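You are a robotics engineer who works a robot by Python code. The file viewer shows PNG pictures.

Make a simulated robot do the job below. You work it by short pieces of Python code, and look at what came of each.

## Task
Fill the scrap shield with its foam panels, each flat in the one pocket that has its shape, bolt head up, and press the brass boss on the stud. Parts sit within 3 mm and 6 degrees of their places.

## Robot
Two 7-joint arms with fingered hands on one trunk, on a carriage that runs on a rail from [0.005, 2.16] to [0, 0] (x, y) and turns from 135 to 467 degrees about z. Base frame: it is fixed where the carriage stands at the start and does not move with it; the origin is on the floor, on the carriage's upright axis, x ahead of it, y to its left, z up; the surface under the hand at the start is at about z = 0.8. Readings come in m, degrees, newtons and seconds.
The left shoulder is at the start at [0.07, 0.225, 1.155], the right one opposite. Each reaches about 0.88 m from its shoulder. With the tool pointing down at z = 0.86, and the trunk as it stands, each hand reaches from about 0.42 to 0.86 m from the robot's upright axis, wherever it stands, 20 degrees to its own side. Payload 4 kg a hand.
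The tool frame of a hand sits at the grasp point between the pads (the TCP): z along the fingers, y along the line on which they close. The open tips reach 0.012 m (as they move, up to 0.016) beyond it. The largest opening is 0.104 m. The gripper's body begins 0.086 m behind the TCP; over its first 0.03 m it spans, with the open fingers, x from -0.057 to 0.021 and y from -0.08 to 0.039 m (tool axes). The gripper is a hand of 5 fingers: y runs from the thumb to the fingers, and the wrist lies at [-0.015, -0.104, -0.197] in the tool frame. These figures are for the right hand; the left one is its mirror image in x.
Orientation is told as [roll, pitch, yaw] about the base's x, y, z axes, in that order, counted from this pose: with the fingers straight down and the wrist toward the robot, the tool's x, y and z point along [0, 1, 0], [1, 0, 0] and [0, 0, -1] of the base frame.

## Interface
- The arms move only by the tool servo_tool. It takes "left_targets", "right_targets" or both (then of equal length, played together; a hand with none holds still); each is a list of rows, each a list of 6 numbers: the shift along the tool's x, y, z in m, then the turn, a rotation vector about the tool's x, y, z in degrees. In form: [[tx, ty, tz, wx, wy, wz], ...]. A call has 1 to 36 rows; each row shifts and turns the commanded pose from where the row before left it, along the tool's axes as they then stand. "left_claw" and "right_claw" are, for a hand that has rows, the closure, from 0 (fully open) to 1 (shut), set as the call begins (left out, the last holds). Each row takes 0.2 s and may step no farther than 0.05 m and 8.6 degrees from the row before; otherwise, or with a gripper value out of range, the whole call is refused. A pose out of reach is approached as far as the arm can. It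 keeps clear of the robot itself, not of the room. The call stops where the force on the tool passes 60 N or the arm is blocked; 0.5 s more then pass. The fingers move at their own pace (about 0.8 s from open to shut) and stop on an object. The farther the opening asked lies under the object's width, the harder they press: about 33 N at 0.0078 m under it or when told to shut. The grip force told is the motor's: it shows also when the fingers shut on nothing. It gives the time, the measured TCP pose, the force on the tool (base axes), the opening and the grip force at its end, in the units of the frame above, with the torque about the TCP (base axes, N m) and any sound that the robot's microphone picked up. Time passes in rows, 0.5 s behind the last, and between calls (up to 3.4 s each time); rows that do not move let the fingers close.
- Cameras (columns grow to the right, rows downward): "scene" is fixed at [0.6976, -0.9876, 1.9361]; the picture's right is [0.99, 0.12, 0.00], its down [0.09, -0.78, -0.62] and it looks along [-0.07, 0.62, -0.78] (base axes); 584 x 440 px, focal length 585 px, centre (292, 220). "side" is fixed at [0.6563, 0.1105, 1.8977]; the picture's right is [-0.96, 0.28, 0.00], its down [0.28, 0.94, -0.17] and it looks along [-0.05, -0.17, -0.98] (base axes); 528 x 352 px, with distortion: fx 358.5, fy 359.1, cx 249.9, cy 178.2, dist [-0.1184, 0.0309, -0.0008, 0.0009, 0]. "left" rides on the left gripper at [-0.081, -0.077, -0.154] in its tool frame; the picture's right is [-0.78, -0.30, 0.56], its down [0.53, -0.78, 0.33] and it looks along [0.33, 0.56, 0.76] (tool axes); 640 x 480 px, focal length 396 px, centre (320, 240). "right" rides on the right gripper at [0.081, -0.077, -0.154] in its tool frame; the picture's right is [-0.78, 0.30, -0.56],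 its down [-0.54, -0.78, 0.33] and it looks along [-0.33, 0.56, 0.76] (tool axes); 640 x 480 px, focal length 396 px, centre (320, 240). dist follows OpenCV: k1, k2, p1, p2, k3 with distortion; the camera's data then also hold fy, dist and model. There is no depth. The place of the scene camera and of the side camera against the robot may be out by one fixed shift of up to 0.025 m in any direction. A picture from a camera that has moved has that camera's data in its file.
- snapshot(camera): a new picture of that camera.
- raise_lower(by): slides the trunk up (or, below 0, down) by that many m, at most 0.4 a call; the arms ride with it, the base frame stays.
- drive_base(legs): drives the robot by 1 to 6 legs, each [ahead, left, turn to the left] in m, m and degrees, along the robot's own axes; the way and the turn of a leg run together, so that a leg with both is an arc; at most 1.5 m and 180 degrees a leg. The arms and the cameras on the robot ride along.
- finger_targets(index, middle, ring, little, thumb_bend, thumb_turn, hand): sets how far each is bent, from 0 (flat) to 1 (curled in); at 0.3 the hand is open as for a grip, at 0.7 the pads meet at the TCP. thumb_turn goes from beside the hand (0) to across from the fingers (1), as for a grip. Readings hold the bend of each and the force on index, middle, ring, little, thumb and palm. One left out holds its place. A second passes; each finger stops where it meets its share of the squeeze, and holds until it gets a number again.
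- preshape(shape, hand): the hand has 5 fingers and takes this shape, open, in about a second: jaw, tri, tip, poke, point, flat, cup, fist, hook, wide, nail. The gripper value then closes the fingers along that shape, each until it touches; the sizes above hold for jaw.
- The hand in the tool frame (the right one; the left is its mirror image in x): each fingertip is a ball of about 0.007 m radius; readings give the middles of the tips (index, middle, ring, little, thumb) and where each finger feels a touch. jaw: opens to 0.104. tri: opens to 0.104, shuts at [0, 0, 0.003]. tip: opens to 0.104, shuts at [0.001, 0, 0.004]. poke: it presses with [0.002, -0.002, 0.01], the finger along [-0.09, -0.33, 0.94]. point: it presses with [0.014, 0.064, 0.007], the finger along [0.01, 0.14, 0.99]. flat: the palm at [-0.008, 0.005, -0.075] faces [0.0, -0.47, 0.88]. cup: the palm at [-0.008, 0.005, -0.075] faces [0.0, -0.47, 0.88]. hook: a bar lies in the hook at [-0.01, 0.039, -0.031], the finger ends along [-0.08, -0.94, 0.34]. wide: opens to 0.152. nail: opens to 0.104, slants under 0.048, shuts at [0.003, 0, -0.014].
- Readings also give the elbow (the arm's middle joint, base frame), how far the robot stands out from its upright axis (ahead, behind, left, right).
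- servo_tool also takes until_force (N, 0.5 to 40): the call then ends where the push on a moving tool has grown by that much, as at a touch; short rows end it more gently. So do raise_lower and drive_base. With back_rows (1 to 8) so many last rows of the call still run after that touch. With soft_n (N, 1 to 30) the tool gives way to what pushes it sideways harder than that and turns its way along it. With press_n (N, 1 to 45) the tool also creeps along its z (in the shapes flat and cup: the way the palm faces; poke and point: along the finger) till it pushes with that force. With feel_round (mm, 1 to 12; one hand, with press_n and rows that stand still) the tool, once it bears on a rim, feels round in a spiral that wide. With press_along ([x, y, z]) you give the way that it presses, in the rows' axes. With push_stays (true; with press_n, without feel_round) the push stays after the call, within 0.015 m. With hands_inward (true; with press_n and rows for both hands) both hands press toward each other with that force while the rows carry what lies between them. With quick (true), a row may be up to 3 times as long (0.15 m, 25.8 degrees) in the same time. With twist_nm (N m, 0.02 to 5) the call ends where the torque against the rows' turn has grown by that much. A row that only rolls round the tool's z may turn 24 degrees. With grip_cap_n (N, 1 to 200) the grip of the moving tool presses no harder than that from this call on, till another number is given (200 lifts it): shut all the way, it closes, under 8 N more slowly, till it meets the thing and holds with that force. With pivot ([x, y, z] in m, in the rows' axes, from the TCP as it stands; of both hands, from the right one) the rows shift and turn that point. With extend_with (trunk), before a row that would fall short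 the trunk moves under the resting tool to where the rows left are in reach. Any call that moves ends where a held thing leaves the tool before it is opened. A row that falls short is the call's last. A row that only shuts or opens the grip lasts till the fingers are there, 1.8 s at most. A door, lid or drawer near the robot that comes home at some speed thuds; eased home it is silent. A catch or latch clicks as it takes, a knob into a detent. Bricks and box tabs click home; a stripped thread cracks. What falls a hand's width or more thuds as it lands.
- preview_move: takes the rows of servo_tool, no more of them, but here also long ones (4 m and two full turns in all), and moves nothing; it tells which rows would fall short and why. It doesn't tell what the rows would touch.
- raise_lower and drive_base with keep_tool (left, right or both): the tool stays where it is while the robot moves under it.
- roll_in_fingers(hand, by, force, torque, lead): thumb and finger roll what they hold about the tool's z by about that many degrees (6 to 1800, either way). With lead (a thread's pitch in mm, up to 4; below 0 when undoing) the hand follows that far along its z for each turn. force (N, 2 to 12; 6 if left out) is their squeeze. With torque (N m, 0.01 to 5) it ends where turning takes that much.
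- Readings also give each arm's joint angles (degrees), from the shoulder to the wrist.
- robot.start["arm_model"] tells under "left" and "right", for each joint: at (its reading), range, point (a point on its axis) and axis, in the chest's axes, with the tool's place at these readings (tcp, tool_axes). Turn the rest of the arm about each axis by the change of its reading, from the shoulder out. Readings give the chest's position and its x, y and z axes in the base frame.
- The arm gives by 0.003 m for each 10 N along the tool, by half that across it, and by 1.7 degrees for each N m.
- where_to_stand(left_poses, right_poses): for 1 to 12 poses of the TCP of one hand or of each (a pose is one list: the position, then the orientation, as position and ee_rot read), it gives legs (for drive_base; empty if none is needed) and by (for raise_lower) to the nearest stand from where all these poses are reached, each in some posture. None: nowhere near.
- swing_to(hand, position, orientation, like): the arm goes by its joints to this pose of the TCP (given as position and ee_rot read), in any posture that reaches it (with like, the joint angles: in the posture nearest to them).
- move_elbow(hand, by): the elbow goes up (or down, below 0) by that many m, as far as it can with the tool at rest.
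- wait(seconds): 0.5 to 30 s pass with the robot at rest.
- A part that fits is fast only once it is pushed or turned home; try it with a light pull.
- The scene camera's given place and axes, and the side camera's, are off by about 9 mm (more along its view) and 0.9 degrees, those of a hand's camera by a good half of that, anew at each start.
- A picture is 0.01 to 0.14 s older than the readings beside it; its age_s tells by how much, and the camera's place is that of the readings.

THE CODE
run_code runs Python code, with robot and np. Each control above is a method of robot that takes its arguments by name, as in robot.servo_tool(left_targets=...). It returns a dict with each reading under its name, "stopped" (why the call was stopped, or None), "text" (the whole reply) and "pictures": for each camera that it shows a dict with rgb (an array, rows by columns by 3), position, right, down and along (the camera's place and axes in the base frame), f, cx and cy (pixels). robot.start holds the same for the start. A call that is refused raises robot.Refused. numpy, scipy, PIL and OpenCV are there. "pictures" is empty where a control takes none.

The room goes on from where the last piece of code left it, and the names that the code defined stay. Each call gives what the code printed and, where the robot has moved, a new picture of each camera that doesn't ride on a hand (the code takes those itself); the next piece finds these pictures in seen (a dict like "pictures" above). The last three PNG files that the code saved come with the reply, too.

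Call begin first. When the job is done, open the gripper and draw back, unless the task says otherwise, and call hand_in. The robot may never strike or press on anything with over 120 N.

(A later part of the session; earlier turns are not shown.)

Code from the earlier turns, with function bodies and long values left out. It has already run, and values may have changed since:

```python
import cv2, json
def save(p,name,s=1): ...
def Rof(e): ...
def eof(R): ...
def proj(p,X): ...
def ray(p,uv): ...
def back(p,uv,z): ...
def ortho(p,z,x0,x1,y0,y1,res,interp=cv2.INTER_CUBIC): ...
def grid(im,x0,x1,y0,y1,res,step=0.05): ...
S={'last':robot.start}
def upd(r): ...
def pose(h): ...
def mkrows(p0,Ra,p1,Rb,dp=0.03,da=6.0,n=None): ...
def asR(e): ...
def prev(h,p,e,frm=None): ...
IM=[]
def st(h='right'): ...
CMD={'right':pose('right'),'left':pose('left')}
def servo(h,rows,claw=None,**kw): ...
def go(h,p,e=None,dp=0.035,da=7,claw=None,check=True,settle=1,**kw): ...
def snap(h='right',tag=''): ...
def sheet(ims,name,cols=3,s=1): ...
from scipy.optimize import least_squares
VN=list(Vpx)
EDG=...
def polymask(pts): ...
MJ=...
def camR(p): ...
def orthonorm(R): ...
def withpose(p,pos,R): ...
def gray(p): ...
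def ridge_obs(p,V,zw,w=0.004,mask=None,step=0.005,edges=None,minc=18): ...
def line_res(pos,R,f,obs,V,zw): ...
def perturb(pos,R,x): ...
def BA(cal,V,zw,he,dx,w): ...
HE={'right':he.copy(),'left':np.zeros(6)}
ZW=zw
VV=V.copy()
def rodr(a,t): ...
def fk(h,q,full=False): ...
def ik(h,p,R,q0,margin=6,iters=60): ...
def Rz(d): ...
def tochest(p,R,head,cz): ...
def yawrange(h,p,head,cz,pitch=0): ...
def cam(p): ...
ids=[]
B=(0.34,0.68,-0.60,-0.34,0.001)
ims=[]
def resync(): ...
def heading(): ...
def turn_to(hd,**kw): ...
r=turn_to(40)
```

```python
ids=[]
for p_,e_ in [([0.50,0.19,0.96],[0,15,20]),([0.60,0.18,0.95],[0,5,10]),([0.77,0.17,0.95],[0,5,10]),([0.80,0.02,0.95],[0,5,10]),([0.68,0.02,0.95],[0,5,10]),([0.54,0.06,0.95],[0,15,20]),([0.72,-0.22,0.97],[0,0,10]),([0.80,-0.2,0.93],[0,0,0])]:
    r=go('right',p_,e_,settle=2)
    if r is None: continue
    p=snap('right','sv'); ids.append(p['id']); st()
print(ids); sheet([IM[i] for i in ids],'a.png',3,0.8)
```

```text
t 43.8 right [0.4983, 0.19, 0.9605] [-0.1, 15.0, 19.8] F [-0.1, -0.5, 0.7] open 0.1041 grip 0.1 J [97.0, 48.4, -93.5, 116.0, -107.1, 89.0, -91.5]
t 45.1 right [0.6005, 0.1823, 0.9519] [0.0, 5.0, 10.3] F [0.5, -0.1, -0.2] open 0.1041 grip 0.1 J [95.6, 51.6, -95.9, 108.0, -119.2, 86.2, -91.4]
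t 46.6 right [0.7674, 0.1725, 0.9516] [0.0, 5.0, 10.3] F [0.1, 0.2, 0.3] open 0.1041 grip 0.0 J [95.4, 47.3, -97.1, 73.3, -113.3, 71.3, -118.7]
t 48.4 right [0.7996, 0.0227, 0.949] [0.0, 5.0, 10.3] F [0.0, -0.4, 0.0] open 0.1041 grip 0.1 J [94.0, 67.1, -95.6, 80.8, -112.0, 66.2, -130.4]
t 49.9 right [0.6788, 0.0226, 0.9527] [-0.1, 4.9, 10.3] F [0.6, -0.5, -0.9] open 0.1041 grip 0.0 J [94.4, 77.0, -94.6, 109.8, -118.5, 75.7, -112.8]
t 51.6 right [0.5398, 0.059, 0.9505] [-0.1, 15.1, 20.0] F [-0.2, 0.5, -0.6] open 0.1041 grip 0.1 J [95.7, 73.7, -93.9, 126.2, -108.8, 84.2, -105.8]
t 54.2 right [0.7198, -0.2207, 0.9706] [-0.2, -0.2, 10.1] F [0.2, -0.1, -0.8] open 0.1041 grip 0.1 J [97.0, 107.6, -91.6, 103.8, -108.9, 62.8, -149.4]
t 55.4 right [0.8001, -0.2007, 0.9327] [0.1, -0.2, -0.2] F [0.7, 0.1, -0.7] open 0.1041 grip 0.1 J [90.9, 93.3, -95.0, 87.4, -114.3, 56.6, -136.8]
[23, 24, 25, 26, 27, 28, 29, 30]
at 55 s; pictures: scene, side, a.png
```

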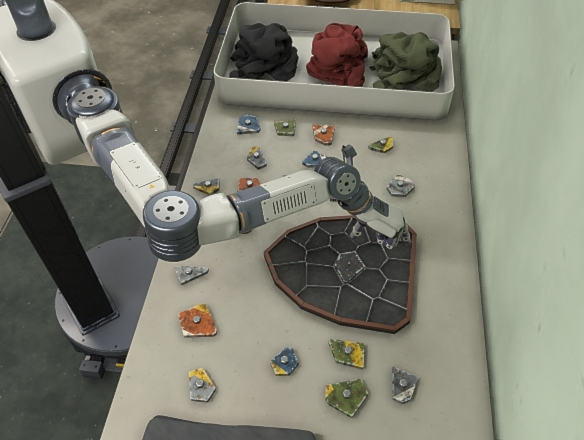

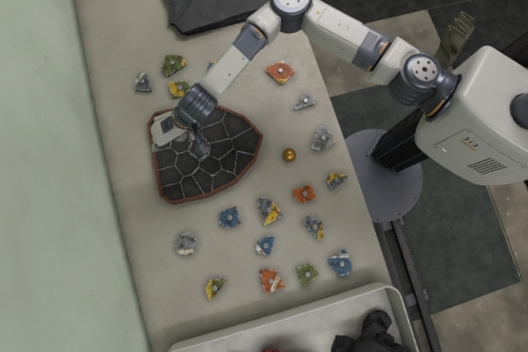

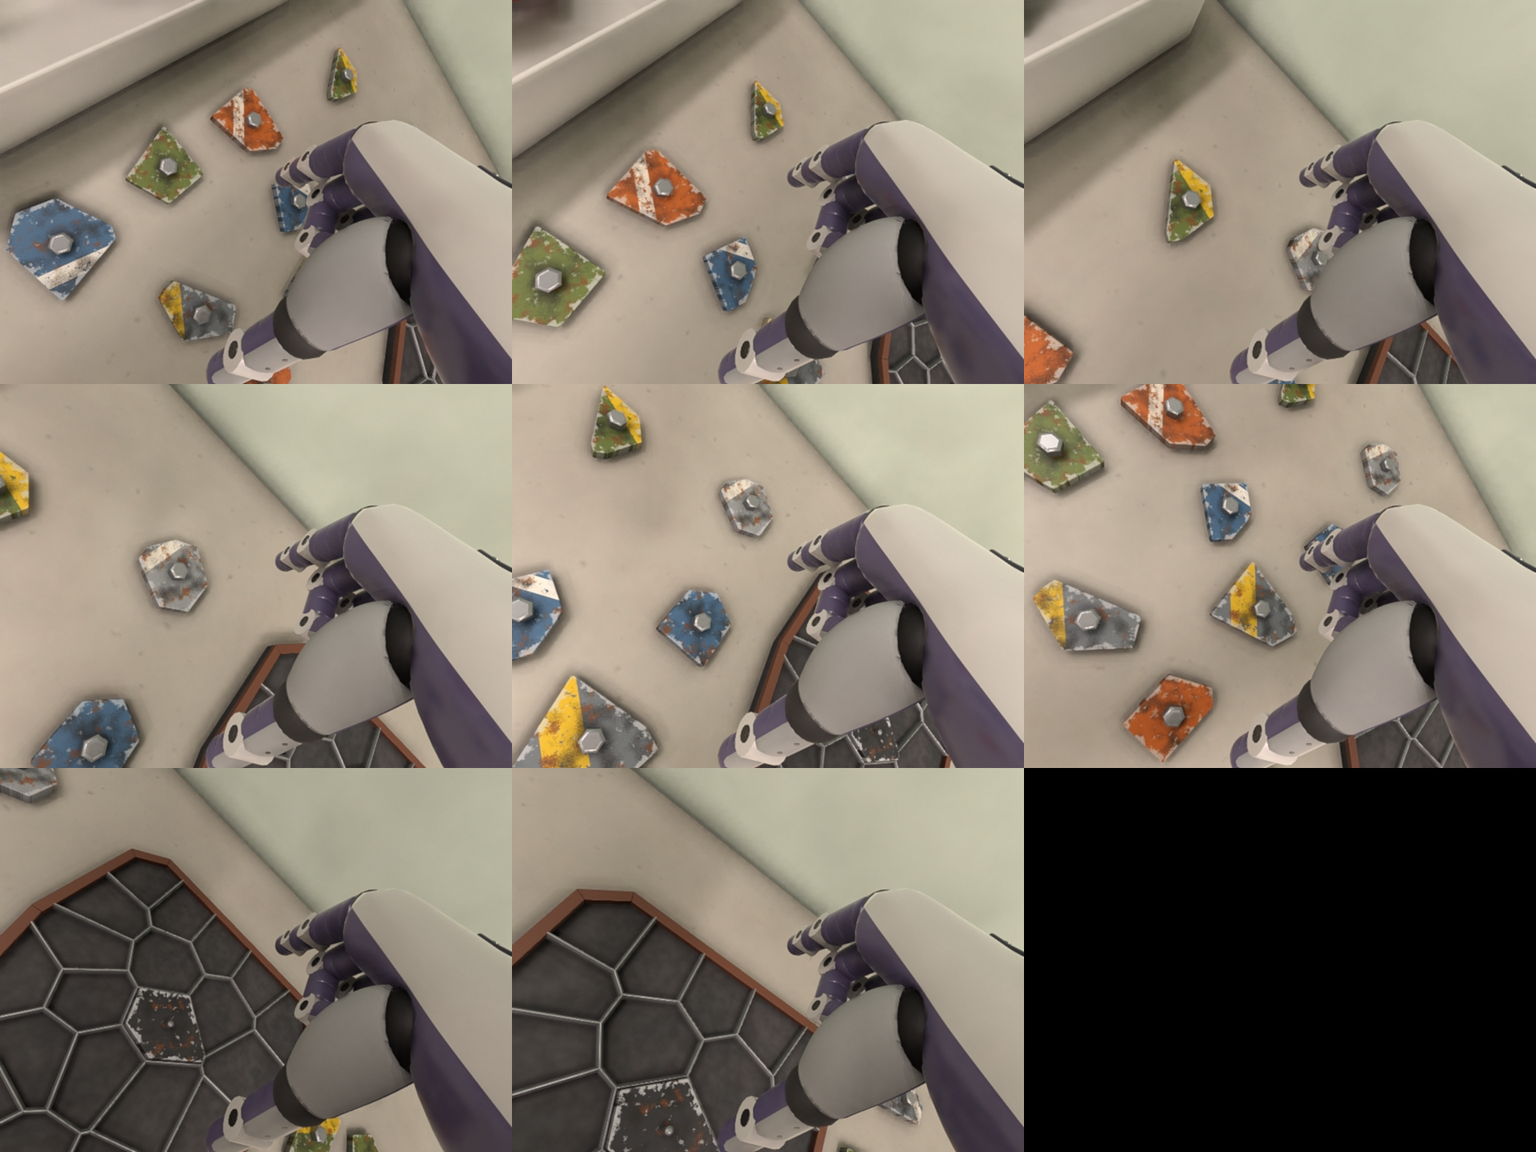

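```python
MT=polymask([(250,480),(255,440),(285,402),(340,368),(362,325),(362,290),(378,245),(338,232),(340,205),(380,175),(445,148),(500,143),(640,205),(640,480)])
def fitcam(p,mask=MT,ws=(0.005,0.002,0.0015),edges=None,prior=(2.,.15),x0=None,show=True):
    "camera pose against the shield's walls; returns corrected picture"
    c=cam(p); pos0,R0_=c['position'],camR(c); x=np.zeros(6) if x0 is None else x0.copy()
    for w in ws:
        o=ridge_obs(withpose(p,*perturb(pos0,R0_,x)),VV,ZW,w,mask,step=0.004,edges=edges)
        def res(x):
            r=line_res(*perturb(pos0,R0_,x),396.2,o,VV,ZW)/0.5
            return np.r_[np.sign(r)*np.sqrt(2*np.log1p(r*r/2))*0.5,x/np.repeat(prior,3)]
        x=least_squares(res,x).x
    r=line_res(*perturb(pos0,R0_,x),396.2,o,VV,ZW)
    q=withpose(p,*perturb(pos0,R0_,x)); q['fit']=(len(r),int((abs(r)<0.7).sum()),float(1.48*np.median(abs(r))))
    if show: print('cam fit',p['id'],q['fit'],'dpos',(1000*(q['position']-pos0)).round(1),'drot',(R0_@x[3:]).round(2))
    return q
for i in (29,30,22,21): fitcam(IM[i])
PAN=dict(gy_far=(0.855,-0.475),greenyel=(0.75,-0.425),green_big=(0.752,-0.52),blueyel=(0.615,-0.45),greyyel=(0.455,-0.525),orange_big=(0.42,-0.39),grey_thin=(0.37,-0.26),grey_big=(0.355,-0.125),gy_near=(0.355,0.01),orange_sm=(0.465,0.025),gy_mid=(0.585,0.04),blue_mid=(0.71,0.03),grey_hex=(0.86,0.065),gy_long=(0.46,0.135),blue_white=(0.625,0.145),green_far=(0.81,0.22),orange_white=(0.635,0.25),green_sq=(0.525,0.265),blue_big=(0.415,0.255))
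def visible(p,c,z=0.812,r=0.04):
    P=np.array([[c[0]+r*np.cos(a),c[1]+r*np.sin(a),z] for a in np.linspace(0,6.28,16)]); uv=proj(p,P)
    ok=(uv[:,0]>0)&(uv[:,0]<639)&(uv[:,1]>0)&(uv[:,1]<479)&((P-p['position'])@p['along']>0)
    ok[ok]=~MT[uv[ok,1].astype(int),uv[ok,0].astype(int)]
    return ok.mean()
def views(c,ids,r=0.035,th=0.9):
    out=[]
    for i in ids:
        p=cam(IM[i])
        if visible(p,c,r=r)>th:
            d=np.r_[c,0.812]-p['position']; out.append((abs(d[2])**1/np.linalg.norm(d)**2,i))
    return [i for _,i in sorted(out,reverse=True)]
VW={k:views(c,range(13,31),th=0.8) for k,c in PAN.items()}; print(VW)
def patch(p,c,z,r=0.055,res=0.0004): return ortho(p,z,c[0]-r,c[0]+r,c[1]-r,c[1]+r,res)
for k in ('greenyel','green_big','blueyel','orange_white','green_sq'):
    c=PAN[k]; best=[]
    for z in np.arange(0.80,0.83,0.0005):
        ps=[patch(cam(IM[i]),c,z,0.024).astype(np.float32) for i in VW[k][:5]]
        yy,xx=np.mgrid[:120,:120]; m=np.hypot(yy-60,xx-60)>38
        ps=[(q-cv2.GaussianBlur(q,(0,0),8))[m].ravel() for q in ps]; C=np.corrcoef(ps); best.append((C.mean(),z))
    print(k,max(best))
ims=[]
for k,c in PAN.items():
    im=patch(cam(IM[VW[k][0]]),c,0.814).copy(); cv2.putText(im,k+' %d'%VW[k][0],(3,15),0,0.55,(255,0,0),2); ims.append(im)
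sheet(ims,'a.png',5,1.1)
```

```text
cam fit 29 (296, 291, 0.12661503259961715) dpos [0.2 0.  0.8] drot [-0.03  0.02  0.02]
cam fit 30 (130, 129, 0.17594497283309227) dpos [ 0.5  0.4 -0.1] drot [-0.04 -0.01  0.04]
cam fit 22 (201, 192, 0.23958204934005903) dpos [-2.4 -0.7 -0.9] drot [-0.07 -0.    0.06]
cam fit 21 (77, 77, 0.14809650560932947) dpos [-0.9 -0.1 -0.4] drot [-0.01  0.04 -0.  ]
{'gy_far': [16, 15, 17, 14, 13], 'greenyel': [16, 15, 17, 14, 13], 'green_big': [15, 16, 17, 14, 13, 18, 21], 'blueyel': [13, 17, 14, 18, 19, 20], 'greyyel': [], 'orange_big': [19], 'grey_thin': [20], 'grey_big': [21], 'gy_near': [22], 'orange_sm': [22, 28], 'gy_mid': [28, 22], 'blue_mid': [27], 'grey_hex': [26, 27, 28], 'gy_long': [28, 23], 'blue_white': [24, 28], 'green_far': [25, 27, 24, 23], 'orange_white': [24, 23, 28], 'green_sq': [23], 'blue_big': [23]}
greenyel (np.float64(0.667664317473708), np.float64(0.8134999999999986))
green_big (np.float64(0.6312124239021526), np.float64(0.8134999999999986))
blueyel (np.float64(0.6408723568295537), np.float64(0.8124999999999987))
orange_white (np.float64(0.9177797535363568), np.float64(0.8124999999999987))
green_sq (np.float64(1.0), np.float64(0.8294999999999968))
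Traceback (most recent call last):
  File "code14", line 41, in <module>
    im=patch(cam(IM[VW[k][0]]),c,0.814).copy(); cv2.putText(im,k+' %d'%VW[k][0],(3,15),0,0.55,(255,0,0),2); ims.append(im)
                    ~~~~~^^^
IndexError: list index out of range
at 55 s; pictures: none, as the robot has not moved
```

```python
VW['greyyel']=[18]; ZP=0.813
ims=[]
for k,c in PAN.items():
    im=patch(cam(IM[VW[k][0]]),c,ZP,0.06).copy(); cv2.putText(im,k+' %d'%VW[k][0],(3,15),0,0.55,(255,0,0),2); ims.append(im)
sheet(ims,'a.png',5,1)
# composite of shield from corrected cameras
CC={i:fitcam(IM[i],MJ if i<12 else MT,show=False) for i in list(range(13))+[29,30]}
B=(0.51,0.91,-0.39,-0.03,0.0003)
for nm,i in (('b.png',8),('c.png',1)):
    im=ortho(CC[i],ZW,*B).copy()
    for k,v in zip(VN,VV):
        q=(int((B[3]-v[1])/B[4]),int((B[1]-v[0])/B[4])); cv2.circle(im,q,2,(0,255,0),-1); cv2.putText(im,k,(q[0]+5,q[1]-5),0,0.5,(0,255,255),1)
    save(im,nm)
```

```text
at 55 s; pictures: a.png, b.png, c.png
```

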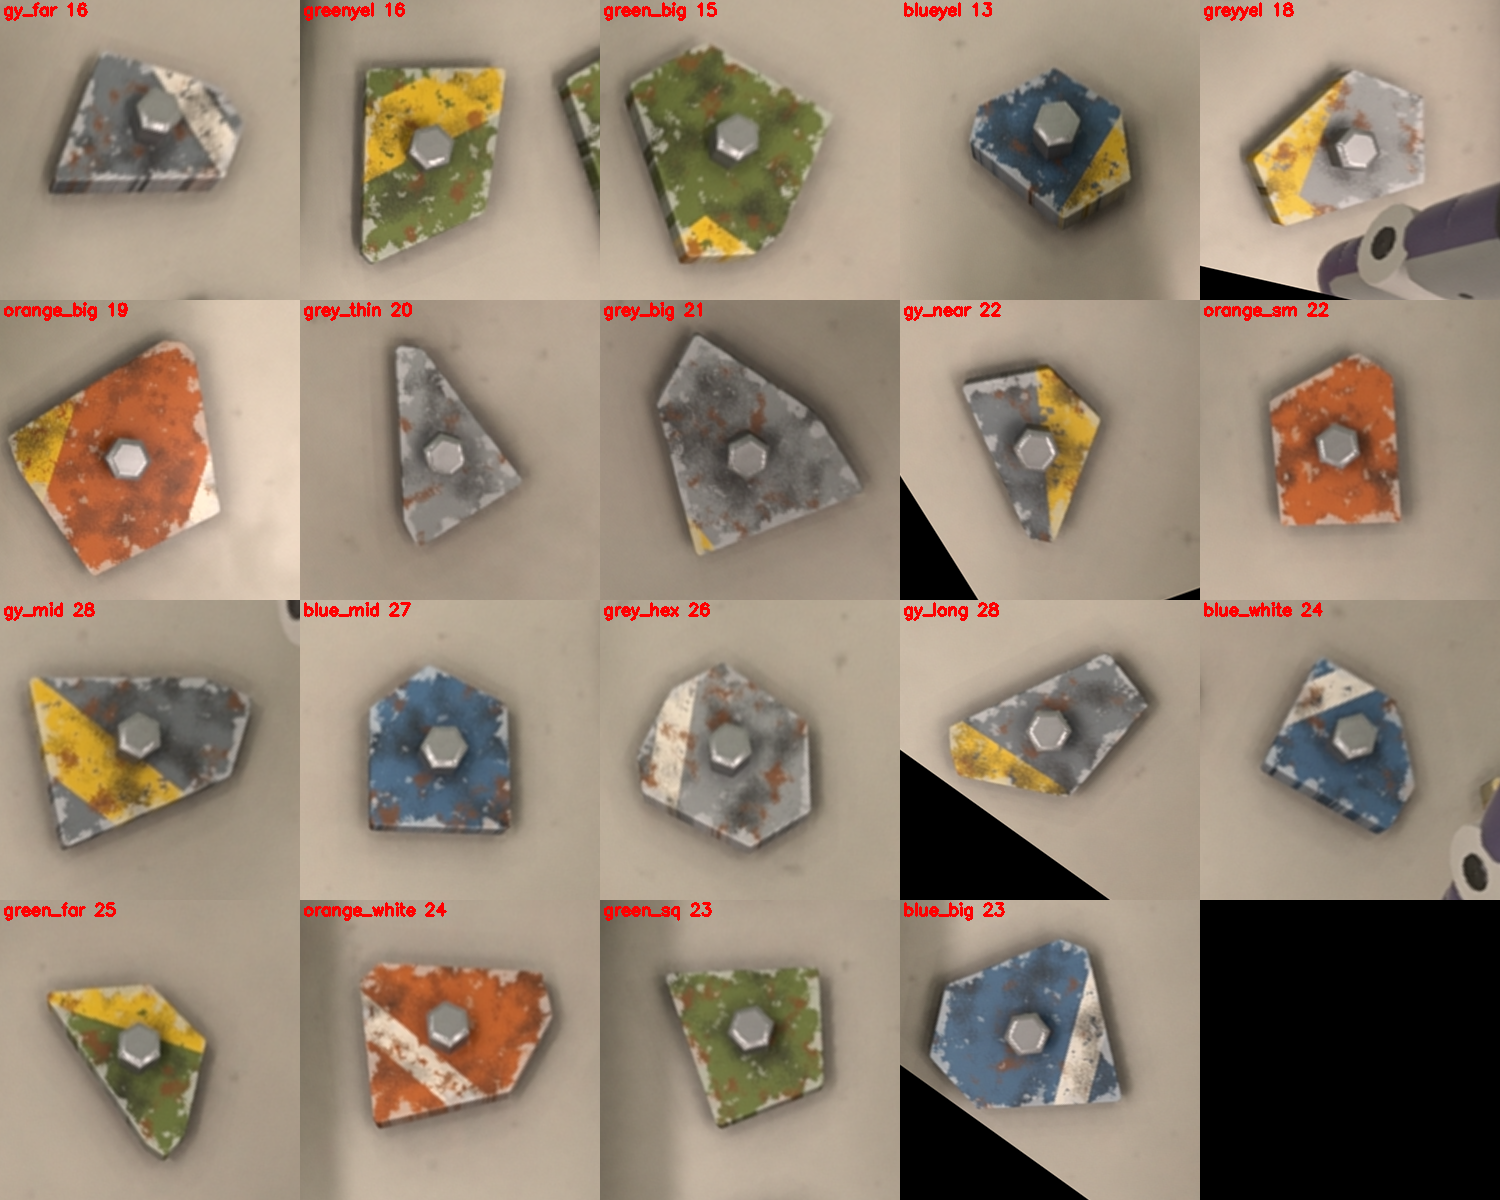

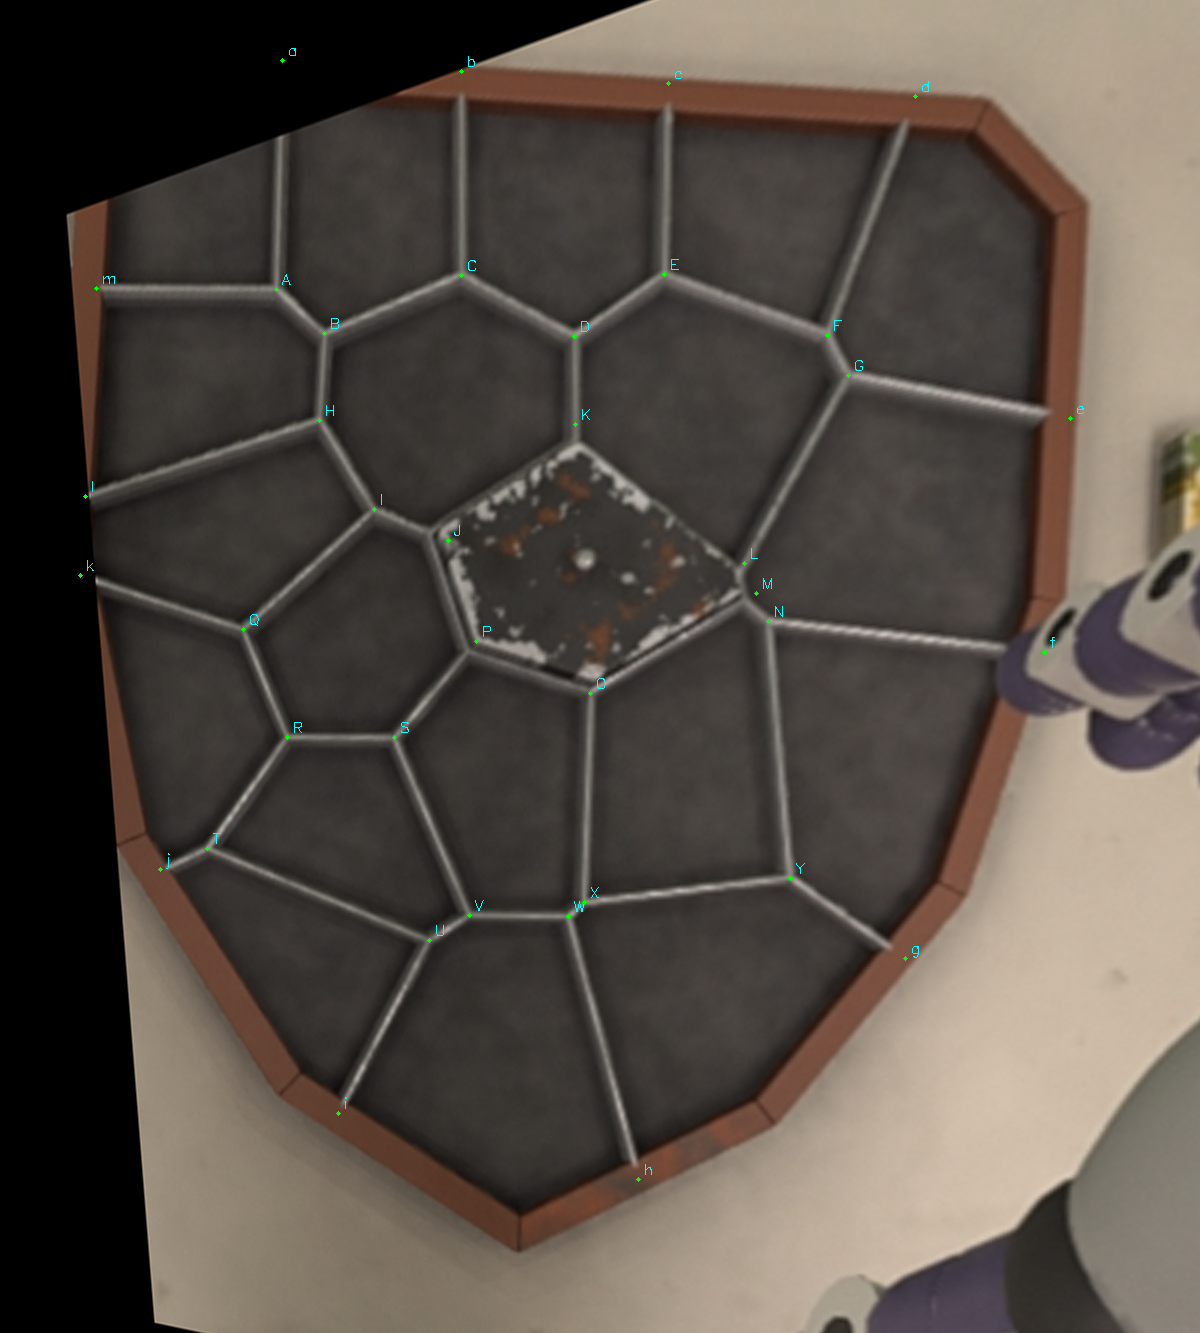

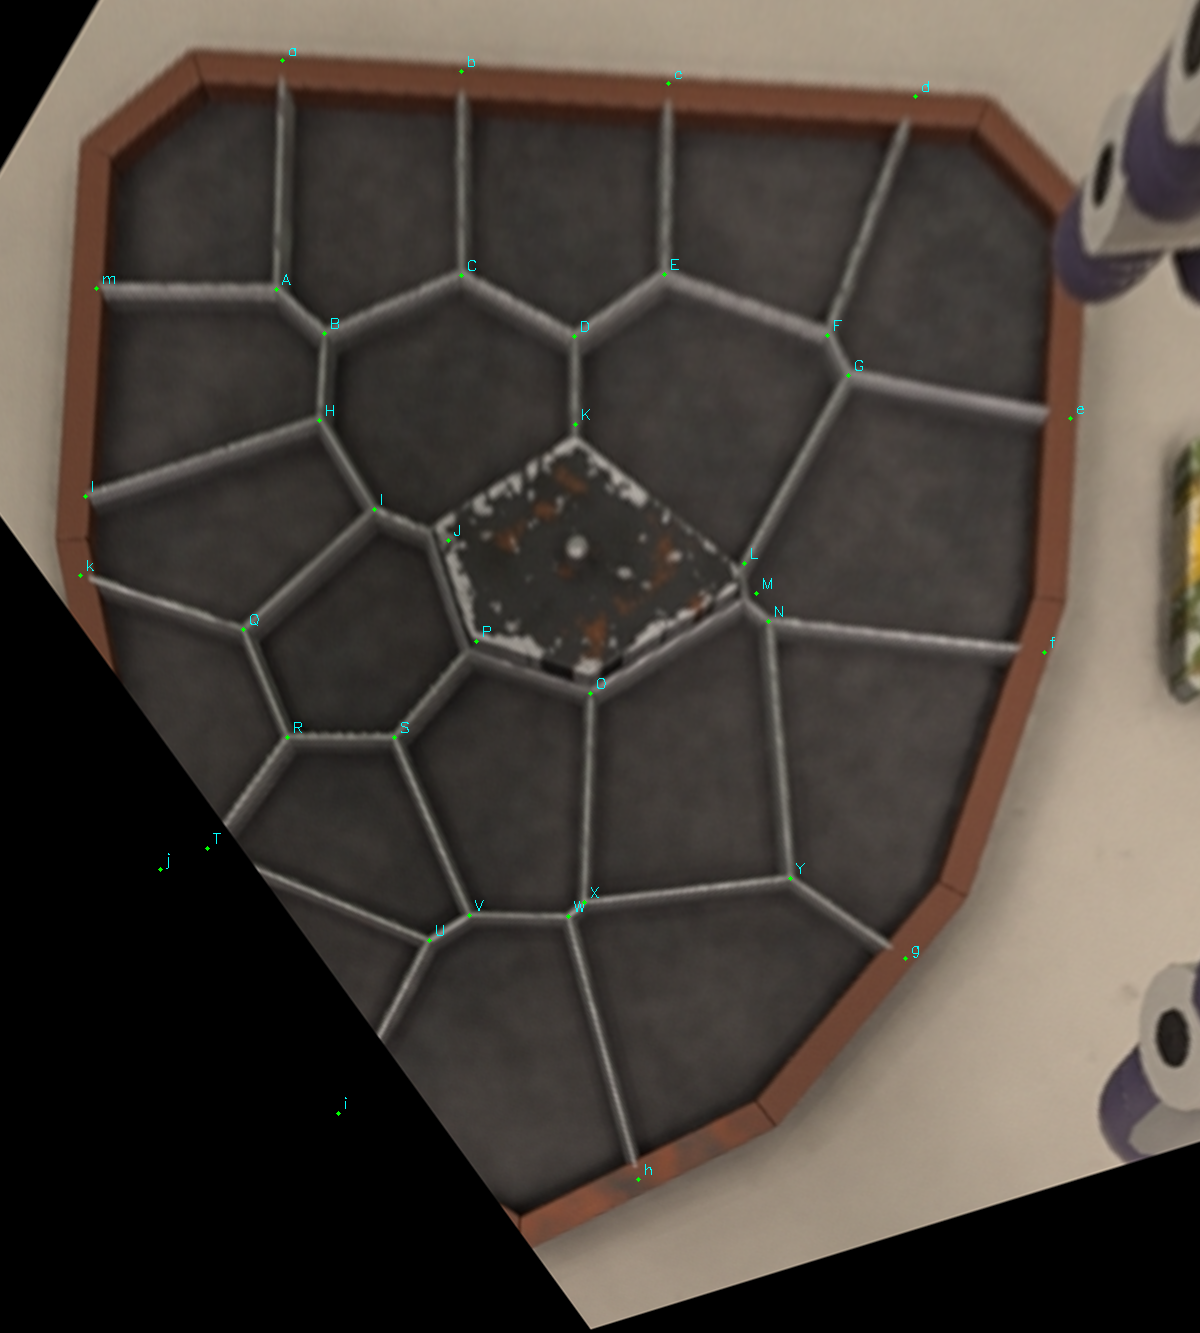

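```python
def px2w(u,v,B=(0.51,0.91,-0.39,-0.03,0.0003)): return np.array([B[1]-(v+.5)*B[4],B[3]-(u+.5)*B[4]])
for k,uv in dict(J=(428,534),P=(470,649),M=(745,602),L=(741,569),K=(576,443)).items(): VV[VN.index(k)]=px2w(*uv)
RIM=np.array([px2w(*uv) for uv in [(203,84),(977,122),(1054,214),(1032,595),(941,880),(755,1100),(520,1214),(300,1073),(146,833),(88,539),(111,157)]])
def isect(a,b,c,d):
    t=np.linalg.solve(np.c_[b-a,c-d],c-a); return a+t[0]*(b-a)
for k,(s,r) in dict(a=('A',0),b=('C',0),c=('E',0),d=('F',0),e=('G',2),f=('N',3),g=('Y',4),h=('W',5),i=('U',7),j=('T',7+0),k=('Q',8),l=('H',9),m=('A',9)).items():
    if k=='i': r=6
    VV[VN.index(k)]=isect(VV[VN.index(s)],VV[VN.index(k)],RIM[r],RIM[(r+1)%11])
GOODE=[i for i,e in enumerate(EDG) if e not in('JP','PO','OM','MN','IJ')]
def vert(n): return RIM[int(n)-1] if n.isdigit() else VV[VN.index(n)]
CELLS={'T1':'A m 11 1 a','T2':'B A a b C','T3':'D C b c E','T4':'E c d F','T5':'G F d 2 3 e','L1':'H l m A B','M1':'J I H B C D K','M2':'K D E F G L','R1':'L G e 4 f N M','L2':'Q k 10 l H I','M3':'R Q I J P S','L3':'j 9 k Q R T','M4':'T R S V U','M5':'V S P O X W','M6':'X O M N Y','R2':'Y N f 5 g','B1':'i 8 j T U','B2':'7 i U V W h','B3':'h W X Y g 6'}
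def area(P): return 0.5*np.sum(P[:,0]*np.roll(P[:,1],-1)-np.roll(P[:,0],-1)*P[:,1])
def ccw(P): return P if area(P)>0 else P[::-1].copy()
def centroid(P):
    Q=np.roll(P,-1,0); c=P[:,0]*Q[:,1]-Q[:,0]*P[:,1]; return ((P+Q)*c[:,None]).sum(0)/(3*c.sum())
def clip(P,n,d):
    out=[]
    for a,b in zip(P,np.roll(P,-1,0)):
        da,db=a@n-d,b@n-d
        if da<=0: out.append(a)
        if da*db<0: out.append(a+(b-a)*da/(da-db))
    return np.array(out)
def normals(P):
    T=np.roll(P,-1,0)-P; T/=np.linalg.norm(T,axis=1)[:,None]; return np.c_[T[:,1],-T[:,0]]
def inset(P,d):
    N=normals(P); d=np.broadcast_to(d,len(P)); c=P.mean(0); Q=c+np.array([[-1,-1],[1,-1],[1,1],[-1,1.]])
    for n,a,di in zip(N,P,d): Q=clip(Q,n,a@n-di)
    return Q
CELL={k:ccw(np.array([vert(n) for n in s.split()])) for k,s in CELLS.items()}
PV=dict(gy_far=[(102,53),(166,61),(228,90),(243,122),(226,173),(54,180)],greenyel=[(368,69),(504,69),(485,213),(372,262),(363,253)],green_big=[(707,44),(831,110),(779,239),(755,255),(689,257),(633,86)],
blueyel=[(1056,68),(1119,104),(1131,177),(1063,214),(973,141),(978,108)],greyyel=[(1350,69),(1423,96),(1423,181),(1281,223),(1254,160)],
orange_big=[(168,340),(183,343),(194,357),(219,511),(94,574),(8,437)],grey_thin=[(396,347),(418,347),(522,480),(418,545),(404,523)],grey_big=[(698,335),(810,403),(863,490),(701,554),(660,405)],gy_near=[(965,383),(1045,371),(1100,420),(1049,542),(1031,539)],orange_sm=[(1270,404),(1354,353),(1391,367),(1400,520),(1282,524)],
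gy_mid=[(32,677),(218,679),(251,697),(232,774),(63,845)],blue_mid=[(430,664),(507,705),(510,828),(371,826),(370,707)],grey_hex=[(721,662),(808,720),(811,807),(755,846),(644,793),(639,762),(668,690)],gy_long=[(949,727),(1106,654),(1146,705),(1069,795),(957,775)],blue_white=[(1323,656),(1385,690),(1403,727),(1416,787),(1384,827),(1265,763)],
green_far=[(49,991),(152,985),(207,1041),(188,1129),(167,1157),(50,1003)],orange_white=[(378,962),(542,972),(553,1014),(512,1089),(378,1122),(362,982)],green_sq=[(667,969),(819,967),(825,1083),(722,1124)],blue_big=[(1060,939),(1089,953),(1120,1101),(981,1108),(930,1059),(943,985)])
POLY={}
for n,(k,c) in enumerate(PAN.items()):
    uv=np.array(PV[k],float)-[n%5*300,n//5*300]
    POLY[k]=ccw(np.c_[c[0]+0.06-(uv[:,1]+.5)*0.0004,c[1]+0.06-(uv[:,0]+.5)*0.0004])
def R2(d): a=np.radians(d); return np.array([[np.cos(a),-np.sin(a)],[np.sin(a),np.cos(a)]])
def radial(P,ang):
    P=P-centroid(P); N=normals(P); d=(N*P).sum(1); U=np.c_[np.cos(ang),np.sin(ang)]@N.T
    return np.where(U>1e-6,d/np.maximum(U,1e-6),9).min(1)
ang=np.radians(np.arange(0,360,0.5)); MATCH={}
RC={k:radial(inset(P,0.003),ang) for k,P in CELL.items()}
for k,P in POLY.items():
    r=radial(P,ang); res=[]
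    for ck,rc in RC.items():
        e=np.array([np.sqrt(np.mean((np.roll(r,s)-rc)**2)) for s in range(720)]); s=e.argmin()
        far=abs((np.arange(720)-s+360)%720-360)>60
        res.append((round(e[s]*1e3,2),ck,(s/2+180)%360-180,round(e[far].min()*1e3,2),round((r.mean()-rc.mean())*1e3,2)))
    res.sort(); MATCH[k]=res[0]; print(k,[tuple(float(x) if not isinstance(x,str) else x for x in q) for q in res[:2]])
print(len({m[1] for m in MATCH.values()}))
```

```text
gy_far [(1.05, 'L1', 16.5, 5.75, 0.78), (3.18, 'M3', -135.5, 4.58, 1.44)]
greenyel [(0.53, 'M6', -174.0, 4.71, -0.32), (3.72, 'T2', 1.5, 5.23, 2.81)]
green_big [(0.99, 'B2', 176.0, 4.86, 0.45), (3.37, 'B3', 122.0, 5.68, 1.43)]
blueyel [(0.84, 'M3', -99.0, 3.02, -0.67), (2.8, 'T1', -104.0, 3.7, 0.84)]
greyyel [(0.84, 'M5', 70.5, 4.63, -0.69), (3.3, 'L1', 159.5, 4.34, 0.31)]
orange_big [(0.47, 'R1', 142.5, 5.44, -0.21), (4.82, 'B2', 23.5, 5.19, 1.93)]
grey_thin [(0.58, 'B1', 30.0, 8.34, 0.47), (3.51, 'L3', 9.0, 5.46, -0.49)]
grey_big [(0.68, 'B3', -96.5, 5.89, -0.02), (3.21, 'M2', 36.0, 5.16, 0.93)]
gy_near [(1.18, 'M4', 45.0, 6.68, -1.01), (2.72, 'L3', -11.5, 6.14, -0.95)]
orange_sm [(0.72, 'T2', 174.5, 3.57, 0.15), (3.56, 'L1', -80.5, 5.07, 1.53)]
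gy_mid [(0.61, 'R2', -108.0, 8.03, 0.25), (3.08, 'T5', 70.0, 7.27, 2.03)]
blue_mid [(0.54, 'T3', 178.5, 3.23, 0.35), (2.9, 'M1', -66.0, 3.67, -2.06)]
grey_hex [(0.41, 'M1', 57.0, 2.66, -0.26), (2.49, 'M2', -177.0, 3.73, -1.23)]
gy_long [(0.71, 'L2', -6.5, 5.25, -0.45), (3.21, 'L3', 75.5, 6.49, 1.93)]
blue_white [(1.31, 'T1', 118.0, 4.57, 1.01), (2.98, 'M3', 120.0, 3.52, -0.5)]
green_far [(0.84, 'L3', -25.0, 6.89, 0.51), (3.15, 'M4', 30.5, 5.67, 0.45)]
orange_white [(0.94, 'T5', 72.0, 6.13, 0.5), (2.91, 'M2', 143.5, 5.11, -0.6)]
green_sq [(0.57, 'T4', -112.0, 3.9, -0.25), (2.95, 'T3', -7.0, 3.47, -1.12)]
blue_big [(0.44, 'M2', -41.0, 4.27, 0.06), (2.28, 'M1', -168.0, 3.83, 1.02)]
19
at 55 s; pictures: none, as the robot has not moved
```

```python
go('right',[0.60,-0.08,0.95],[0,0,10],settle=1)
def tipov(p,im=None):
    c=cam(p); im=p['rgb'].copy() if im is None else im; s=4
    im=cv2.resize(im,None,fx=s,fy=s,interpolation=cv2.INTER_CUBIC)
    # fixed mount
    Rc0=orthonorm(np.array(RCT)); pos,R=perturb(PCT,Rc0,HE['right']); q=withpose(p,pos,R)
    for t in (p['tips'][0],p['tips'][4]):
        uv=proj(q,np.array(t)); rad=396.2*0.007/((np.array(t)-pos)@R[:,2])
        cv2.circle(im,(int((uv[0]+.5)*s),int((uv[1]+.5)*s)),int(rad*s),(0,255,0),1)
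    return im
rs=[p for p in IM if p['hand']=='right']
RCT=orthonorm(np.mean([p['Rt'].T@camR(p) for p in rs],0)); PCT=np.mean([p['Rt'].T@(p['position']-p['tcp']) for p in rs],0); print(PCT,RCT)
ims=[]
for sh in ('tip','nail'):
    upd(robot.preshape(shape=sh,hand='right'))
    for cl in (0.65,0.84,1.0):
        r=servo('right',[[0]*6]*2,cl,grip_cap_n=10); p=snap('right','tips'); print(sh,cl,r['right_opening'],r['right_grip_force'],r['right_fingertips'])
        ims.append(tipov(p)[4*220:4*420,4*240:4*440])
    servo('right',[[0]*6],0.3)
sheet(ims,'a.png',3,0.65)
```

```text
[ 0.08108518 -0.07751357 -0.15423055] [[-0.7761397  -0.53466431 -0.33427719]
 [ 0.29592631 -0.77697263  0.5556448 ]
 [-0.55680767  0.33233658  0.76126054]]
tip 0.65 0.0374 0.1 [[0.0011, 0.0243, 0.004], [-0.0089, -0.004, -0.0469], [-0.025, -0.0068, -0.0555], [-0.0364, -0.0077, -0.0623], [0.0001, -0.0262, 0.0029]]
tip 0.84 0.0151 0.0 [[0.0002, 0.0136, 0.0037], [-0.0096, -0.0036, -0.0481], [-0.024, -0.0075, -0.0562], [-0.0357, -0.0082, -0.0627], [-0.0003, -0.0143, 0.0028]]
tip 1.0 0.0001 9.7 [[0.0057, 0.0028, 0.0041], [-0.0092, -0.0037, -0.0512], [-0.0248, -0.0066, -0.0594], [-0.0362, -0.0079, -0.065], [-0.0011, -0.0045, 0.0032]]
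nail 0.65 0.037 0.1 [[0.0019, 0.0246, -0.0142], [-0.0086, -0.0035, -0.047], [-0.0246, -0.0067, -0.0549], [-0.0363, -0.0084, -0.0627], [0.0016, -0.0266, -0.0152]]
nail 0.84 0.0175 0.1 [[0.0032, 0.0156, -0.0139], [-0.0086, -0.0035, -0.047], [-0.0246, -0.0067, -0.0549], [-0.0363, -0.0084, -0.0627], [0.0018, -0.0173, -0.0154]]
nail 1.0 0.0001 9.7 [[0.0036, 0.0031, -0.0137], [-0.0091, -0.004, -0.0506], [-0.0254, -0.0069, -0.0588], [-0.0363, -0.0075, -0.0654], [0.0034, -0.0064, -0.0151]]
at 71 s; pictures: scene, side, a.png
```

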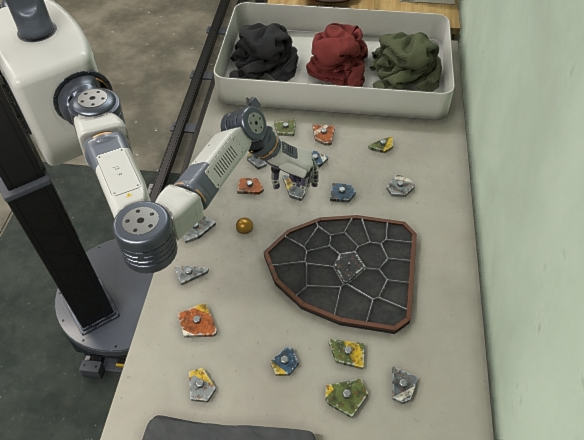

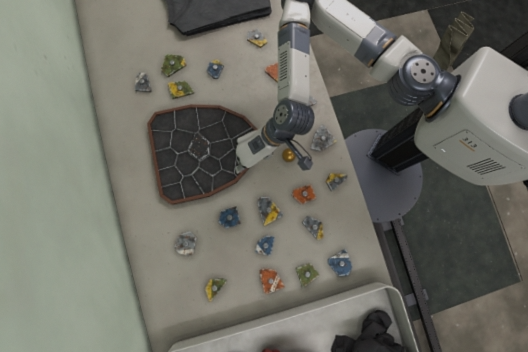

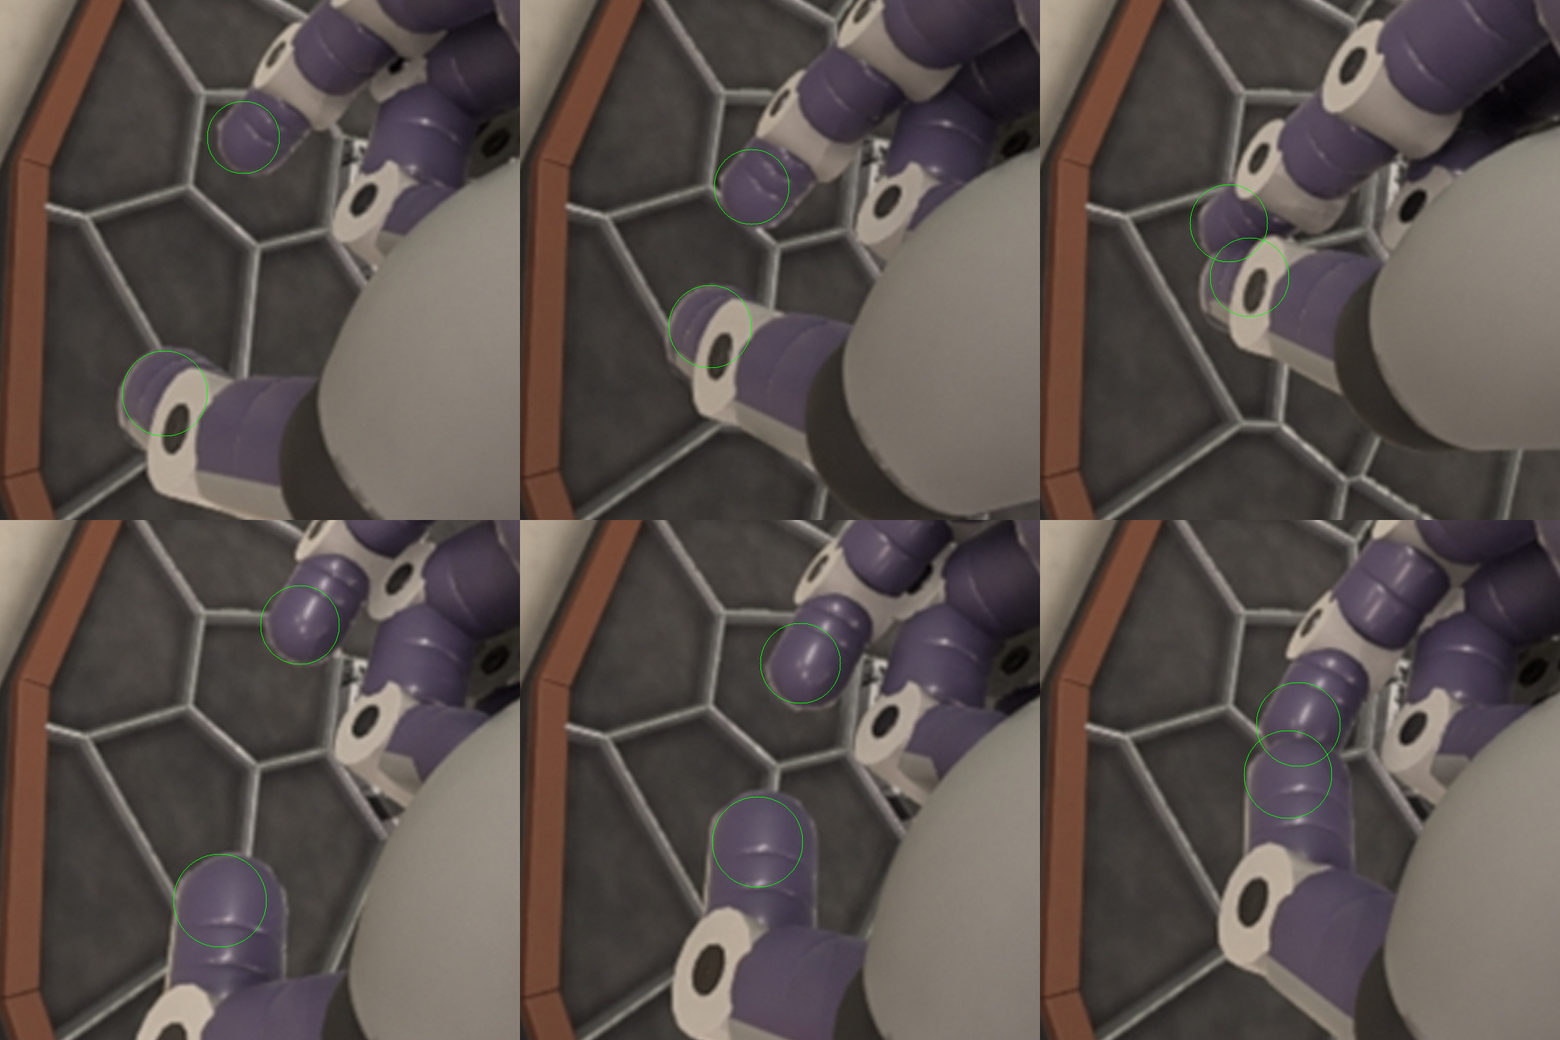

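```python
upd(robot.preshape(shape='tip',hand='right')); servo('right',[[0]*6],0.62)
def hexpts(c,a,w,z): 
    t=np.radians(a+30+60*np.arange(6)); return np.c_[c[0]+w/np.sqrt(3)*np.cos(t),c[1]+w/np.sqrt(3)*np.sin(t),np.full(6,z)]
def crop(p,P,half=40,s=6):
    uv=proj(p,P); u0,v0=int(round(uv[0]))-half,int(round(uv[1]))-half
    M=np.array([[1/s,0,u0+.5/s-.5],[0,1/s,v0+.5/s-.5]])
    im=cv2.warpAffine(p['rgb'],M,(2*half*s,2*half*s),flags=cv2.INTER_CUBIC|cv2.WARP_INVERSE_MAP)
    def draw(Q,col=(0,255,0),closed=True):
        q=(proj(p,Q)-[u0,v0]+.5)*s-.5; cv2.polylines(im,[(q*16).round().astype(np.int32)],closed,col,1,cv2.LINE_AA,4)
    return im,draw
ims=[]
k='blueyel'; c=centroid(POLY[k])
for i in (13,17,14,18,15,19):
    p=cam(IM[i]); im,draw=crop(p,np.r_[c,0.818],45,5)
    draw(np.c_[POLY[k],np.full(len(POLY[k]),ZP)]); draw(np.c_[POLY[k],np.full(len(POLY[k]),ZP-0.012)],(255,0,255))
    draw(hexpts(c,-2,0.016,ZP),(255,0,0)); draw(hexpts(c,-2,0.016,ZP+0.012),(255,255,0)); ims.append(im)
sheet(ims,'a.png',3,1)
```

```text
at 74 s; pictures: scene, side, a.png
```

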